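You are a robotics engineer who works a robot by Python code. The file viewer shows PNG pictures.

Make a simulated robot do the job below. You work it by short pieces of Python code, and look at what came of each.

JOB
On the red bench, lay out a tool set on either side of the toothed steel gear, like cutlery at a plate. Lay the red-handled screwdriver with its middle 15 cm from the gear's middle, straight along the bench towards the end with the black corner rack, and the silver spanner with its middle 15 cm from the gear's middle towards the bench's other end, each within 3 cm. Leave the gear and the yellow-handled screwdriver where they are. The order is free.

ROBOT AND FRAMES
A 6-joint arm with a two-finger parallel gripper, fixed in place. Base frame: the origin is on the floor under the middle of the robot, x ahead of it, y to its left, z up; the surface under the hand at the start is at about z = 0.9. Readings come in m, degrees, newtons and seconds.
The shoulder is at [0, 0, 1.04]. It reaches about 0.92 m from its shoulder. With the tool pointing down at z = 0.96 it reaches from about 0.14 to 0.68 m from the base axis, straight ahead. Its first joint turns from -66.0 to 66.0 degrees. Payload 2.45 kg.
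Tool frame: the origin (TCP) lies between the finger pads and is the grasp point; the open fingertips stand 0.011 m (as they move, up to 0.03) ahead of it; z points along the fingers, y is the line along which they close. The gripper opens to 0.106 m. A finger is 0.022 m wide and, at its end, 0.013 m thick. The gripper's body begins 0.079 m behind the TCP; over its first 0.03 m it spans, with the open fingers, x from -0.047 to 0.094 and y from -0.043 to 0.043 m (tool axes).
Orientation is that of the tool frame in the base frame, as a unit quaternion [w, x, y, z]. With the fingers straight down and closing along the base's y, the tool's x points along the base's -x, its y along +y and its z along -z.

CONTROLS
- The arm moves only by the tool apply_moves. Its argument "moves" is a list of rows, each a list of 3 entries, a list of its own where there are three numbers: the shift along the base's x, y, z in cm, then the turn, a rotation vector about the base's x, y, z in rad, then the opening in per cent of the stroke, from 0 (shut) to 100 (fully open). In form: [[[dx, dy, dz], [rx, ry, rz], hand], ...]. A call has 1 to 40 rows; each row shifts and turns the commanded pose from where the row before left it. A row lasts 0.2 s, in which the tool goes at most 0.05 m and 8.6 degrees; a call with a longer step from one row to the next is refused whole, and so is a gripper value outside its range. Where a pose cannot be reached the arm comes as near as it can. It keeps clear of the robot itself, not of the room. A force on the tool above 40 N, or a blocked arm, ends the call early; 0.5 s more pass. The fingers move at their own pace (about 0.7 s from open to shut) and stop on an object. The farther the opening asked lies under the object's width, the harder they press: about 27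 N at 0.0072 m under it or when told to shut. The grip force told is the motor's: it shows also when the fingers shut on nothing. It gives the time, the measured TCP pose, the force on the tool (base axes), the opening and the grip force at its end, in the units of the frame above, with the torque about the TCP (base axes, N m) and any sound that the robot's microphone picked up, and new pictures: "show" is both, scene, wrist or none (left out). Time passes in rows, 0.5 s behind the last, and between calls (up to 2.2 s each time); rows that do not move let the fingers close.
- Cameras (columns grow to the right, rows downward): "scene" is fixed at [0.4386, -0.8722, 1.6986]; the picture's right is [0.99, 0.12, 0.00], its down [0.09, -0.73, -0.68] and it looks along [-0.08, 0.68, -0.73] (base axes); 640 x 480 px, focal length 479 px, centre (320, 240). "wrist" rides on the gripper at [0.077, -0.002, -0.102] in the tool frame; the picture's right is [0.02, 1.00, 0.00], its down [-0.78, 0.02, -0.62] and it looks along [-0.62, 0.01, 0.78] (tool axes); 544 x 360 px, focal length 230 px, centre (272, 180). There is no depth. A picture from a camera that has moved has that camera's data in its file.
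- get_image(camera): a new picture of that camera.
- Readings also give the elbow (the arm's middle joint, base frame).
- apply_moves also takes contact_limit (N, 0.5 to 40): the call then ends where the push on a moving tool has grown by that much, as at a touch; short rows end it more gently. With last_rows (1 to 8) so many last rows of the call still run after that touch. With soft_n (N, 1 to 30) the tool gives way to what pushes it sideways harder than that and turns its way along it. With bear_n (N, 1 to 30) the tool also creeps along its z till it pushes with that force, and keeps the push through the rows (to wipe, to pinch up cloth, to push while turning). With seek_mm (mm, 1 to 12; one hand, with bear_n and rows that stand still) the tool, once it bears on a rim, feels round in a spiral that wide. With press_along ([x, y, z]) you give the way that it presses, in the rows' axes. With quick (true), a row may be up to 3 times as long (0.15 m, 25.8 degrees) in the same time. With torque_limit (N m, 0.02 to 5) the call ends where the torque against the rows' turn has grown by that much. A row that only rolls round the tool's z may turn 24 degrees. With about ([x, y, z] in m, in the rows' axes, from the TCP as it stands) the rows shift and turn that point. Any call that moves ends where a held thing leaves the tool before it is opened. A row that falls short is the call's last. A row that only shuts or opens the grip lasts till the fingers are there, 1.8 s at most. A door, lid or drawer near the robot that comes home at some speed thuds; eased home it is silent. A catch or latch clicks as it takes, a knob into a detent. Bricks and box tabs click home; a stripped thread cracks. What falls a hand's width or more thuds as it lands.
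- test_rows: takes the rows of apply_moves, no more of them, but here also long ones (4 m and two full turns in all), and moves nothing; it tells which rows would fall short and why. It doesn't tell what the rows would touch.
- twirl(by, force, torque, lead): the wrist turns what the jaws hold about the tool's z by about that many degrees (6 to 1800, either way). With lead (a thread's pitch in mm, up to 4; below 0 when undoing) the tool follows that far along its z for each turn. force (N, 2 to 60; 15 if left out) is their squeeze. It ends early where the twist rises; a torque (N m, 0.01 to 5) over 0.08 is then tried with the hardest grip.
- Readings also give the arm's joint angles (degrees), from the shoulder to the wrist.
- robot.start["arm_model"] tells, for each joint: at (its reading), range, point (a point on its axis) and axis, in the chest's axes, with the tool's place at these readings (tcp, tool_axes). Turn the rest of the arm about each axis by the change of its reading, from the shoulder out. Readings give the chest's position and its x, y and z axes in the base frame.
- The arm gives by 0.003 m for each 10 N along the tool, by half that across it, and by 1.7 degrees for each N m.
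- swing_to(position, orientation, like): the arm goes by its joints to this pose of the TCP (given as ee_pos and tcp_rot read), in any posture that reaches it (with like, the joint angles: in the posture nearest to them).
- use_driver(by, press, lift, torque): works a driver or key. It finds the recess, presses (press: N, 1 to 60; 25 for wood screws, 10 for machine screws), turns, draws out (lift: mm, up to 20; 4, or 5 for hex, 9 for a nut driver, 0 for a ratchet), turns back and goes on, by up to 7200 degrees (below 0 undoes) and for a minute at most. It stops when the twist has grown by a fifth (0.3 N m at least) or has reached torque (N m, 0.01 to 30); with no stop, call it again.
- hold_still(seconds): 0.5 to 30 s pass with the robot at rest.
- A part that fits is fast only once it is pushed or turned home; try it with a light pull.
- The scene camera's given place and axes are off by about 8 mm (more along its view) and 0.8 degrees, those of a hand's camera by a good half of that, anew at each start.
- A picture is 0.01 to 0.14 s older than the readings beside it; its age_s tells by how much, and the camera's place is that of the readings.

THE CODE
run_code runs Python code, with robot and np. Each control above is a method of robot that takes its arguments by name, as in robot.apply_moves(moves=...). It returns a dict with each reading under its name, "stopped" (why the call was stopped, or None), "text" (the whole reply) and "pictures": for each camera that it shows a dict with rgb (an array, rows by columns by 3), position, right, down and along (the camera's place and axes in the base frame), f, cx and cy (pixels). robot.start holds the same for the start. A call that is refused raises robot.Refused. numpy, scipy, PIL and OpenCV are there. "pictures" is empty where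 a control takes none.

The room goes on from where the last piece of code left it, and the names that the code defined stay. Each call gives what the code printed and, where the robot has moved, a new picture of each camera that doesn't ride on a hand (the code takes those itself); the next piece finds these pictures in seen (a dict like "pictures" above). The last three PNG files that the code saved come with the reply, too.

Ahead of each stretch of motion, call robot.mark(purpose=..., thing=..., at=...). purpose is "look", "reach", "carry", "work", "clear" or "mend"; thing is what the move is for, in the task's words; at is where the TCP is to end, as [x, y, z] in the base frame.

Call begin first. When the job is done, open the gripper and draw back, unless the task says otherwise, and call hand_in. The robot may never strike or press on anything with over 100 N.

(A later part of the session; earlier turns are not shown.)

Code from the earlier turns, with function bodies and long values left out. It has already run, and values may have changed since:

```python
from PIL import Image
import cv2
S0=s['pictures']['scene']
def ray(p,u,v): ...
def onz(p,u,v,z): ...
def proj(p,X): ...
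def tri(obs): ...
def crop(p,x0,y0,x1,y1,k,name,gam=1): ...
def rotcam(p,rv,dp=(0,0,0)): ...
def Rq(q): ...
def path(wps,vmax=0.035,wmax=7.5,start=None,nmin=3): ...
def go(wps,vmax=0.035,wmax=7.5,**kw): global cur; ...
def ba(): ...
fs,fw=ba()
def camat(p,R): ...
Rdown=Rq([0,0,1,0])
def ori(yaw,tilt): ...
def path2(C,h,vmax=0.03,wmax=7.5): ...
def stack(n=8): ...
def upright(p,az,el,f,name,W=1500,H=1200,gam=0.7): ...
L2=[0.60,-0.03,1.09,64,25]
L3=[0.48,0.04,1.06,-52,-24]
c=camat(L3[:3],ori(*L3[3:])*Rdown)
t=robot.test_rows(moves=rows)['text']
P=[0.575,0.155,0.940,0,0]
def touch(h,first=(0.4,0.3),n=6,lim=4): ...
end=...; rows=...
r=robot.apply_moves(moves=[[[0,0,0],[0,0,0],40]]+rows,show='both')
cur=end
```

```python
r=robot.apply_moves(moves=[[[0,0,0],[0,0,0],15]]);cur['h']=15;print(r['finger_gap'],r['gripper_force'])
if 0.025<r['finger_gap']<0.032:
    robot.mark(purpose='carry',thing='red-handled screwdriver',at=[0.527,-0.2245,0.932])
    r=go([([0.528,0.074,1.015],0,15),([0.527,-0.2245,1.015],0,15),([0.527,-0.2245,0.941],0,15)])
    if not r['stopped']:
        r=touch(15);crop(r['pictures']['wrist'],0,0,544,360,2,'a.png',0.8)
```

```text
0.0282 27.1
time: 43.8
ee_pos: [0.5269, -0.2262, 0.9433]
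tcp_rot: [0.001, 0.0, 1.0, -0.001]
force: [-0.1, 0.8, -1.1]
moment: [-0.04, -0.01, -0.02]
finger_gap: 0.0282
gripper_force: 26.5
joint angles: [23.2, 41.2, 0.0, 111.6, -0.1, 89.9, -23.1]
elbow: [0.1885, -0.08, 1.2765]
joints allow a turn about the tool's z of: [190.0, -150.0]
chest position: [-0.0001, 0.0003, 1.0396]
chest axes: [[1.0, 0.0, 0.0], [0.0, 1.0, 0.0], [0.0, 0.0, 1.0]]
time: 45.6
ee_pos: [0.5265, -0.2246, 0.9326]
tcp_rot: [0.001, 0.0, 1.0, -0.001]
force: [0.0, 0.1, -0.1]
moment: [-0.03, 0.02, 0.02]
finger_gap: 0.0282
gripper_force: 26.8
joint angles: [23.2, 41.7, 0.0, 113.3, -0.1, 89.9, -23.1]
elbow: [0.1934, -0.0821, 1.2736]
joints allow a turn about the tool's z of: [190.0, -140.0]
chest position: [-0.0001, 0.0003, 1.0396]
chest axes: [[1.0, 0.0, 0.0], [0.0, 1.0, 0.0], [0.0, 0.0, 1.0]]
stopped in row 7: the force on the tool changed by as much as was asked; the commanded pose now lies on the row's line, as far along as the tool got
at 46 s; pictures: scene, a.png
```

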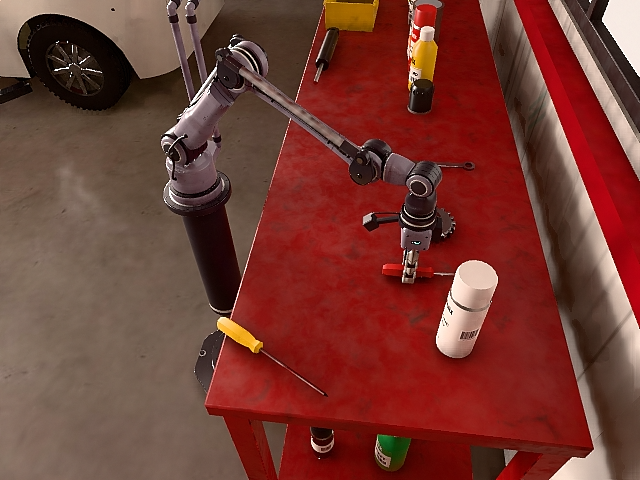

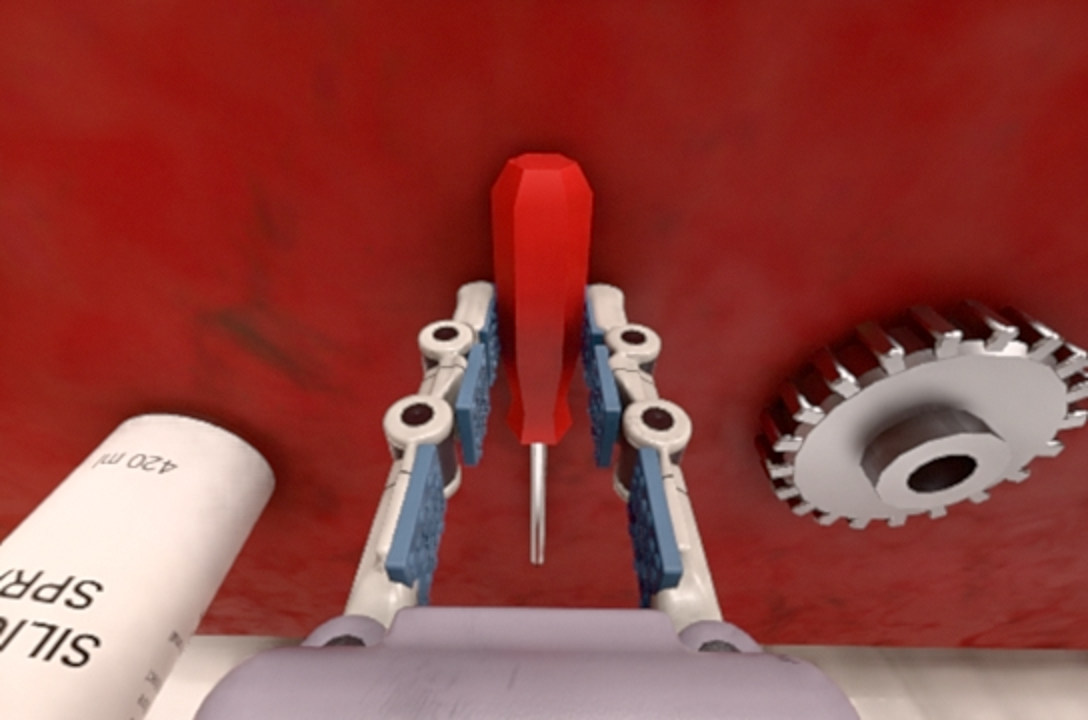

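```python
W11=r['pictures']['wrist'];print(onz(fw(W11),942/2,473/2,0.929))
cur=dict(p=np.array([0.527,-0.2245,0.9326]),yaw=0.,h=45.)
rows1,end1=path([([0.527,-0.2245,0.985],0,45)],vmax=0.03)
rows2,end2=path([([0.54,-0.15,1.015],0,42),([0.575,0.1535,1.015],0,35),([0.575,0.1535,0.938],0,33)],vmax=0.042,start=end1)
robot.mark(purpose='clear',thing='red-handled screwdriver',at=[0.527,-0.2245,0.985])
r=robot.apply_moves(moves=[[[0,0,0],[0,0,0],45]]+rows1,show='wrist');cur=end1;print(r['ee_pos'],r['finger_gap'],r['stopped'])
W12=r['pictures']['wrist'];crop(W12,0,0,544,360,2,'b.png',0.8)
if not r['stopped']:
    robot.mark(purpose='reach',thing='silver spanner',at=[0.575,0.1535,0.930])
    r=robot.apply_moves(moves=rows2);cur=end2;print(r['ee_pos'],r['stopped'])
    if not r['stopped']:
        r=touch(33,first=(0.4,0.25));crop(r['pictures']['wrist'],0,0,544,360,2,'a.png',0.8)
```

```text
[ 0.5729 -0.0775  0.929 ]
[0.5262, -0.2225, 0.9856] 0.0473 None
[0.5753, 0.1554, 0.9386] None
time: 52.1
ee_pos: [0.5746, 0.1532, 0.9293]
tcp_rot: [-0.001, 0.001, 1.0, -0.001]
force: [0.5, 0.8, 0.6]
moment: [0.02, -0.03, -0.04]
finger_gap: 0.0353
gripper_force: 0.0
joint angles: [-15.1, 46.3, 0.0, 110.3, -0.2, 90.1, 15.1]
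elbow: [0.2182, 0.0608, 1.2551]
joints allow a turn about the tool's z of: [150.0, -180.0]
chest position: [-0.0001, 0.0003, 1.0396]
chest axes: [[1.0, 0.0, 0.0], [0.0, 1.0, 0.0], [0.0, 0.0, 1.0]]
stopped in row 6: the force on the tool changed by as much as was asked; the commanded pose now lies on the row's line, as far along as the tool got
at 52 s; pictures: scene, b.png, a.png
```

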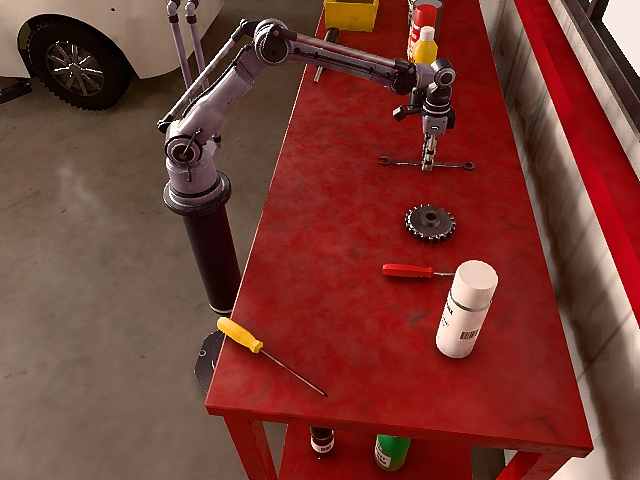

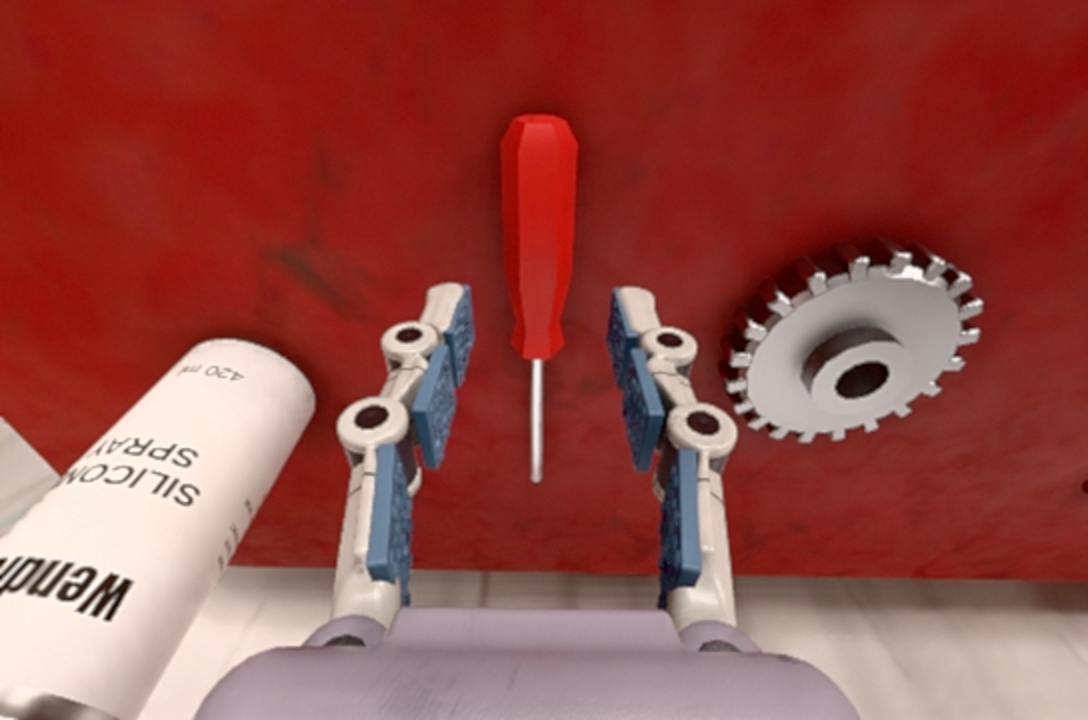

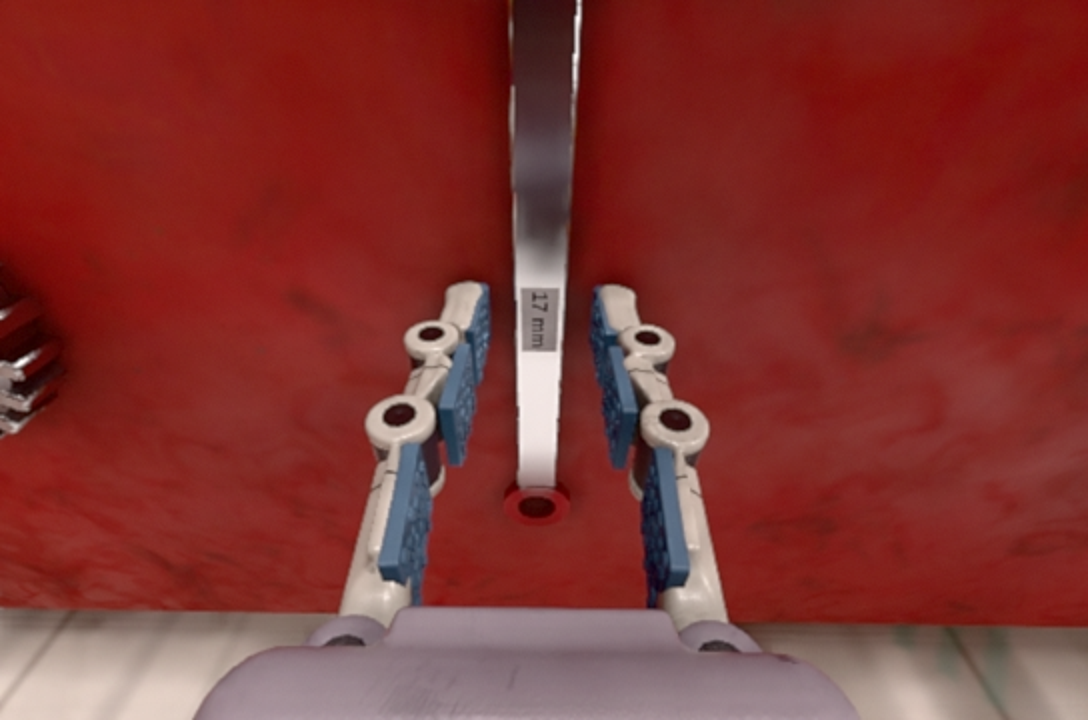

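```python
r=robot.apply_moves(moves=[[[0,0,0.04],[0,0,0],24],[[0,0,0],[0,0,0],0]]);print(r['finger_gap'],r['gripper_force'],r['force'])
cur=dict(p=np.array([0.575,0.1535,0.9297]),yaw=0.,h=0.)
if 0.015<r['finger_gap']<0.02:
    robot.mark(purpose='carry',thing='silver spanner',at=[0.575,0.0745,0.930])
    r=go([([0.575,0.1535,0.965],0,0),([0.575,0.0745,0.965],0,0),([0.575,0.0745,0.938],0,0)],vmax=0.025)
    if not r['stopped']:
        r=touch(0);crop(r['pictures']['wrist'],0,0,544,360,2,'a.png',0.8)
```

```text
0.0173 26.3 [0.2, 0.5, 1.9]
time: 55.0
ee_pos: [0.5741, 0.0741, 0.9394]
tcp_rot: [-0.001, 0.001, 1.0, -0.001]
force: [-0.5, 0.6, -1.3]
moment: [0.0, -0.02, -0.02]
finger_gap: 0.0173
gripper_force: 27.0
joint angles: [-7.4, 42.6, 0.0, 111.3, -0.2, 90.1, 7.5]
elbow: [0.2059, 0.0277, 1.269]
joints allow a turn about the tool's z of: [160.0, -180.0]
chest position: [-0.0001, 0.0003, 1.0396]
chest axes: [[1.0, 0.0, 0.0], [0.0, 1.0, 0.0], [0.0, 0.0, 1.0]]
time: 56.7
ee_pos: [0.5755, 0.0742, 0.9313]
tcp_rot: [-0.001, 0.001, 1.0, -0.001]
force: [-0.2, 0.3, -0.5]
moment: [0.01, -0.01, -0.02]
finger_gap: 0.0173
gripper_force: 26.8
joint angles: [-7.4, 43.2, 0.0, 112.6, -0.2, 90.1, 7.5]
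elbow: [0.2126, 0.0276, 1.2677]
joints allow a turn about the tool's z of: [160.0, -180.0]
chest position: [-0.0001, 0.0003, 1.0396]
chest axes: [[1.0, 0.0, 0.0], [0.0, 1.0, 0.0], [0.0, 0.0, 1.0]]
stopped in row 6: the force on the tool changed by as much as was asked; the commanded pose now lies on the row's line, as far along as the tool got
at 57 s; pictures: scene, a.png
```

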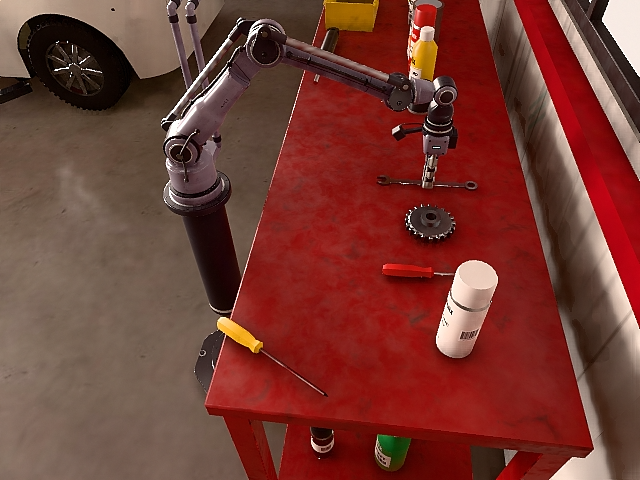

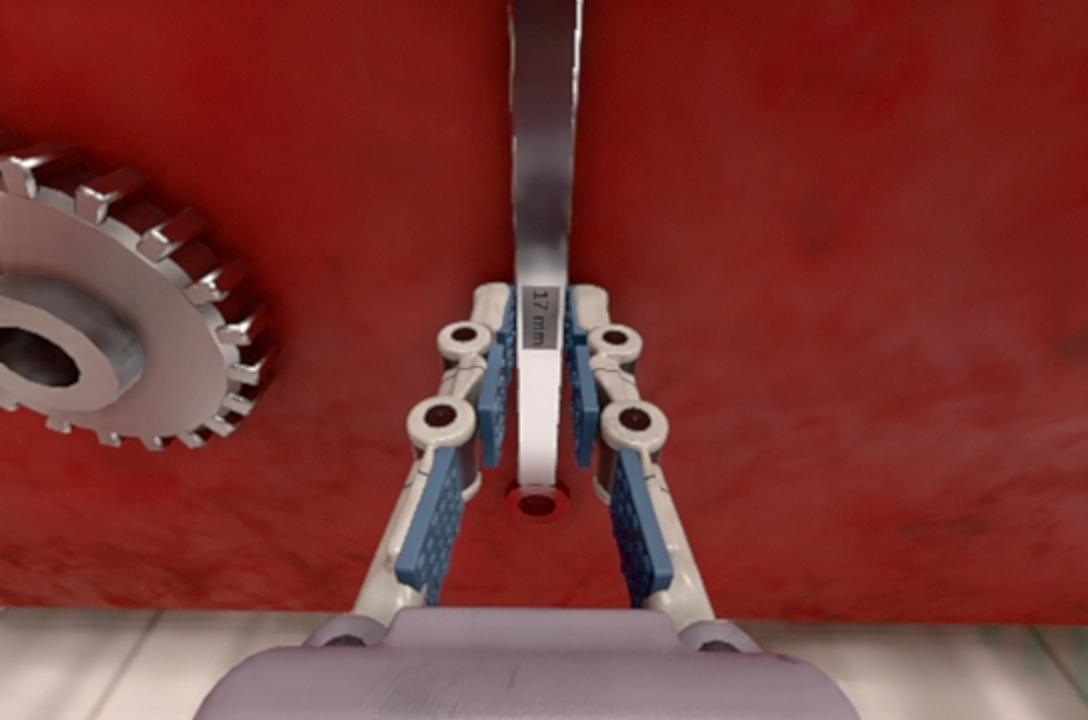

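```python
cur=dict(p=np.array([0.575,0.0745,0.931]),yaw=0.,h=36.)
robot.mark(purpose='clear',thing='silver spanner',at=[0.48,0.065,1.10])
rows,end=path([([0.575,0.0745,1.03],0,70),([0.48,0.065,1.10],0,100)])
r=robot.apply_moves(moves=[[[0,0,0],[0,0,0],36]]+rows,show='both');cur=end;print(r['text'])
SF=r['pictures']['scene'];WF=r['pictures']['wrist']
crop(WF,0,0,544,360,3,'a.png',0.8);crop(SF,360,160,510,300,8,'b.png',0.7)
```

```text
time: 59.1
ee_pos: [0.4797, 0.0634, 1.0995]
tcp_rot: [0.002, 0.001, 1.0, -0.002]
force: [0.6, 0.0, 0.1]
moment: [-0.04, -0.04, 0.0]
finger_gap: 0.1058
gripper_force: 0.0
joint angles: [-7.6, 17.7, 0.0, 92.3, -0.2, 89.8, 7.7]
elbow: [0.0954, 0.012, 1.3376]
joints allow a turn about the tool's z of: [160.0, -180.0]
chest position: [-0.0001, 0.0003, 1.0396]
chest axes: [[1.0, 0.0, 0.0], [0.0, 1.0, 0.0], [0.0, 0.0, 1.0]]
at 59 s; pictures: scene, a.png, b.png
```

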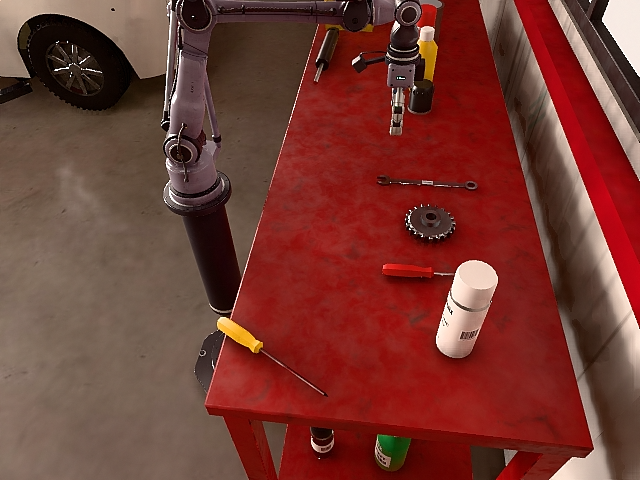

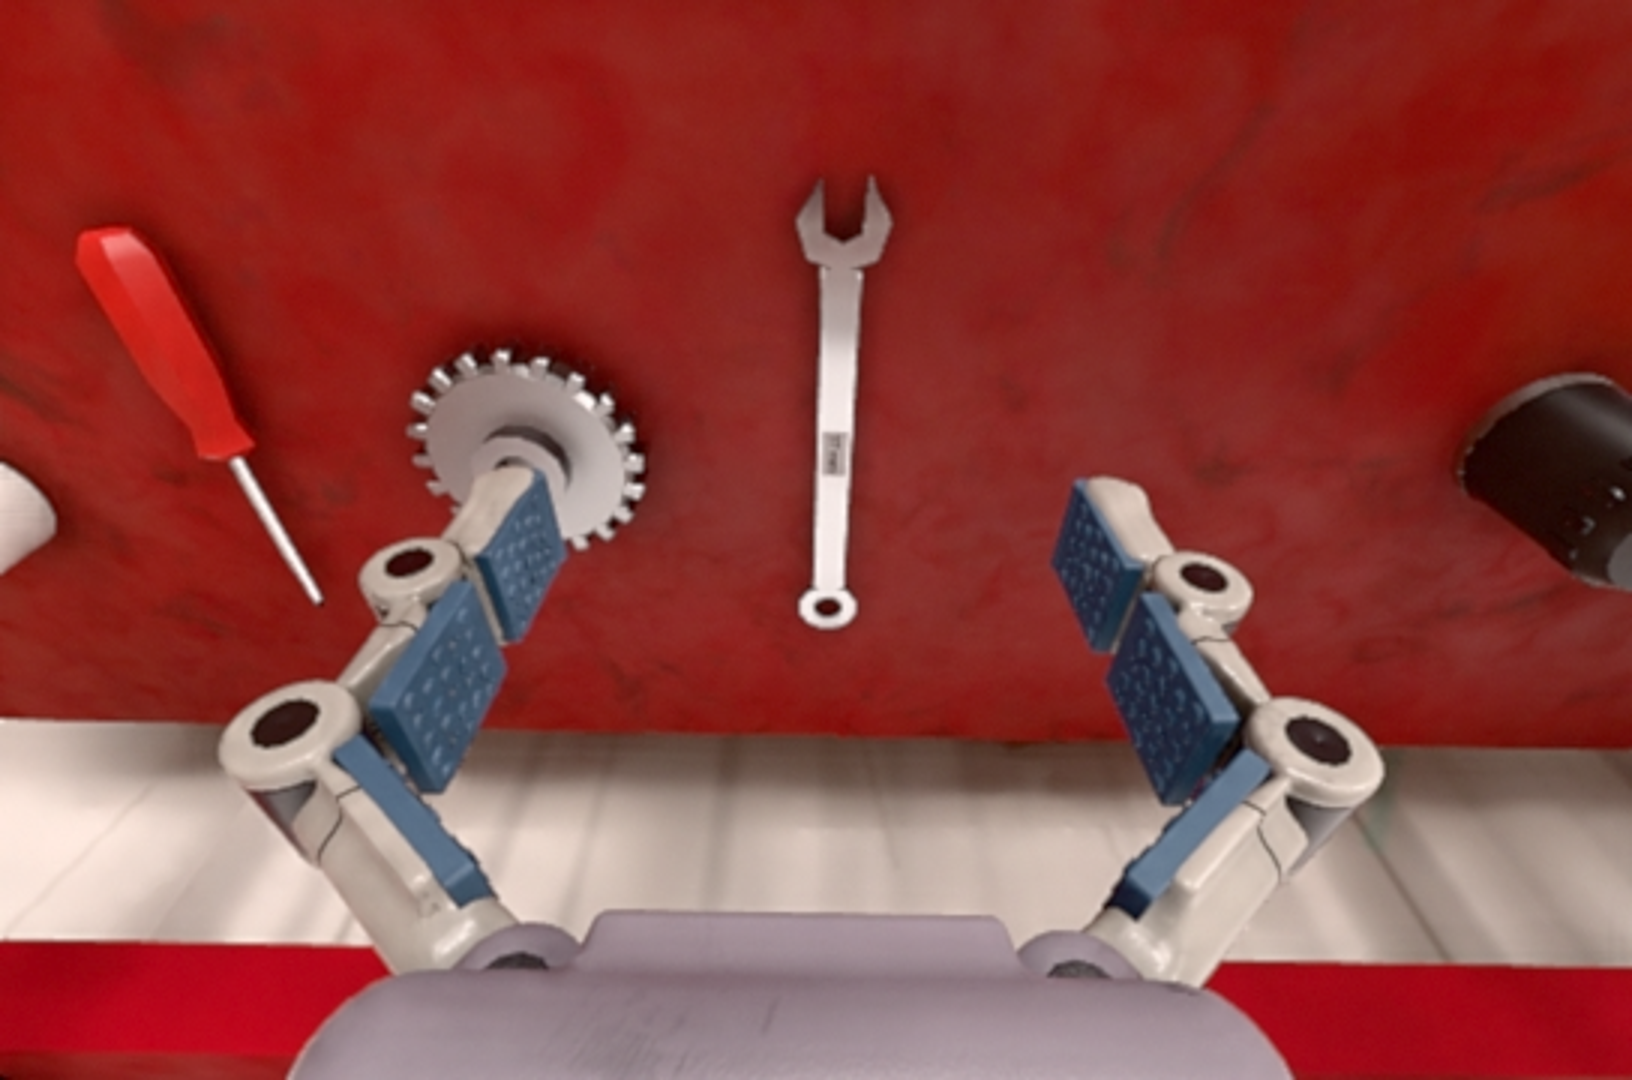

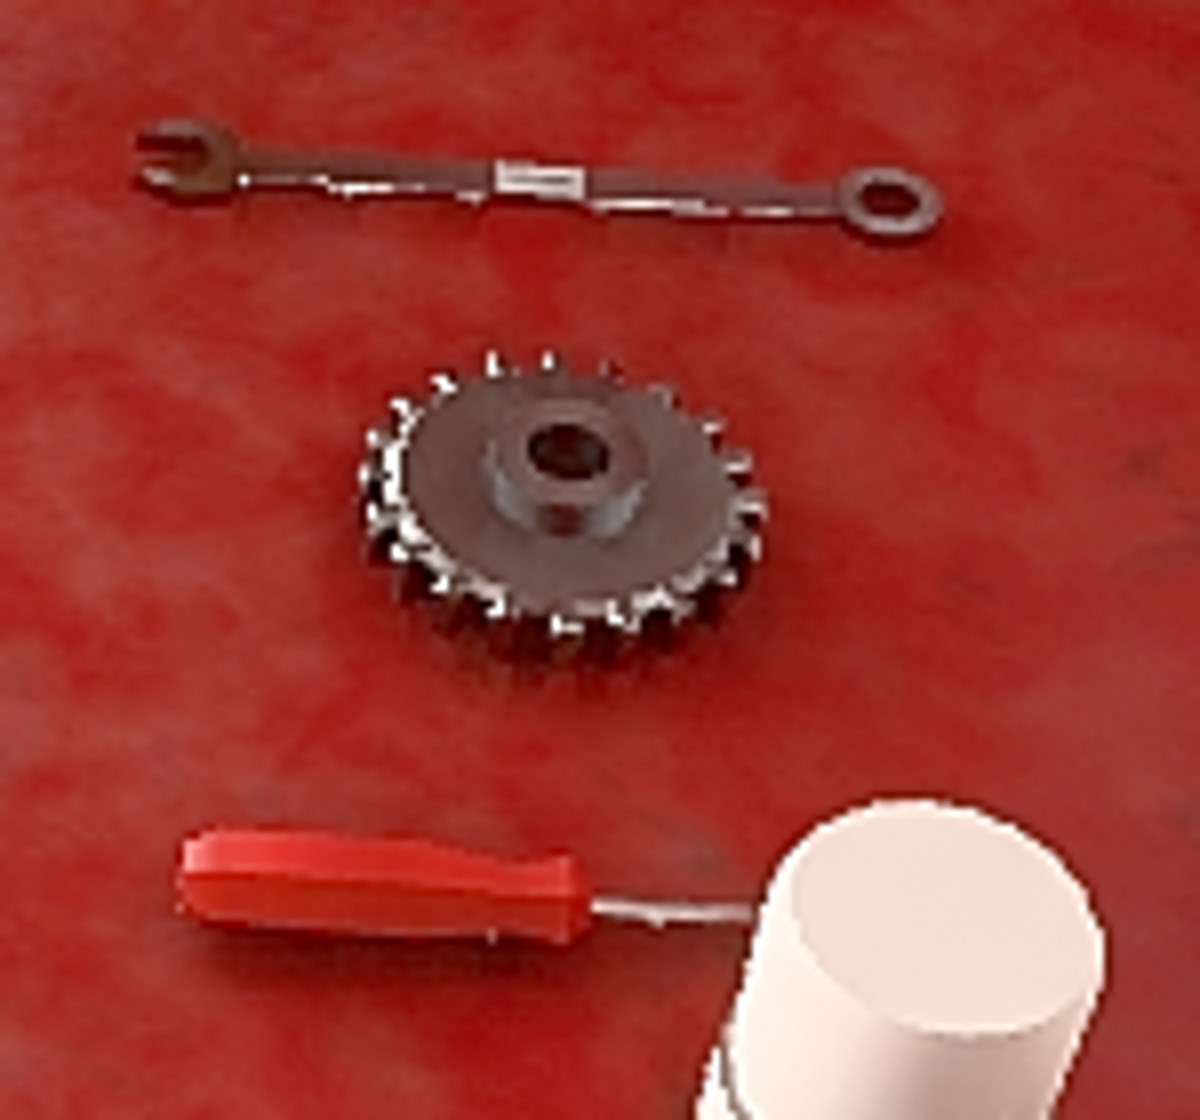

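```python
g=onz(fs(SF),360+568/8,160+451/8,.929)
sp=(onz(fs(SF),360+137/8,160+157/8,.906)+onz(fs(SF),360+942/8,160+204/8,.906))/2
spw=(onz(fw(WF),846/3,177/3,.906)+onz(fw(WF),827/3,630/3,.906))/2
sd=(onz(fw(WF),106/3,229/3,.913)+onz(fw(WF),323/3,607/3,.913))/2
print('gear',g,'spanner',sp-g,spw-g,'screwdriver',sd-g,onz(fs(SF),360+588/8,160+903/8,.913)-g)
d=cv2.GaussianBlur(np.abs(SF['rgb'].astype('f')-S0['rgb']).max(2),(5,5),0)
Image.fromarray(np.clip(d*4,0,255).astype(np.uint8)).save('a.png')
```

```text
gear [ 0.5769 -0.0743  0.929 ] spanner [-0.002   0.1442 -0.023 ] [-0.0053  0.1504 -0.023 ] screwdriver [-0.0033 -0.143  -0.016 ] [ 0.0029 -0.1511 -0.016 ]
at 59 s; pictures: a.png
```

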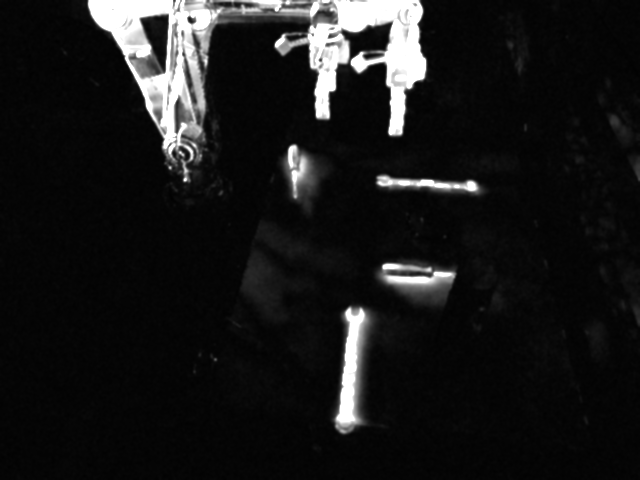

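Request:
hand_in()

```text
Handed in.
```

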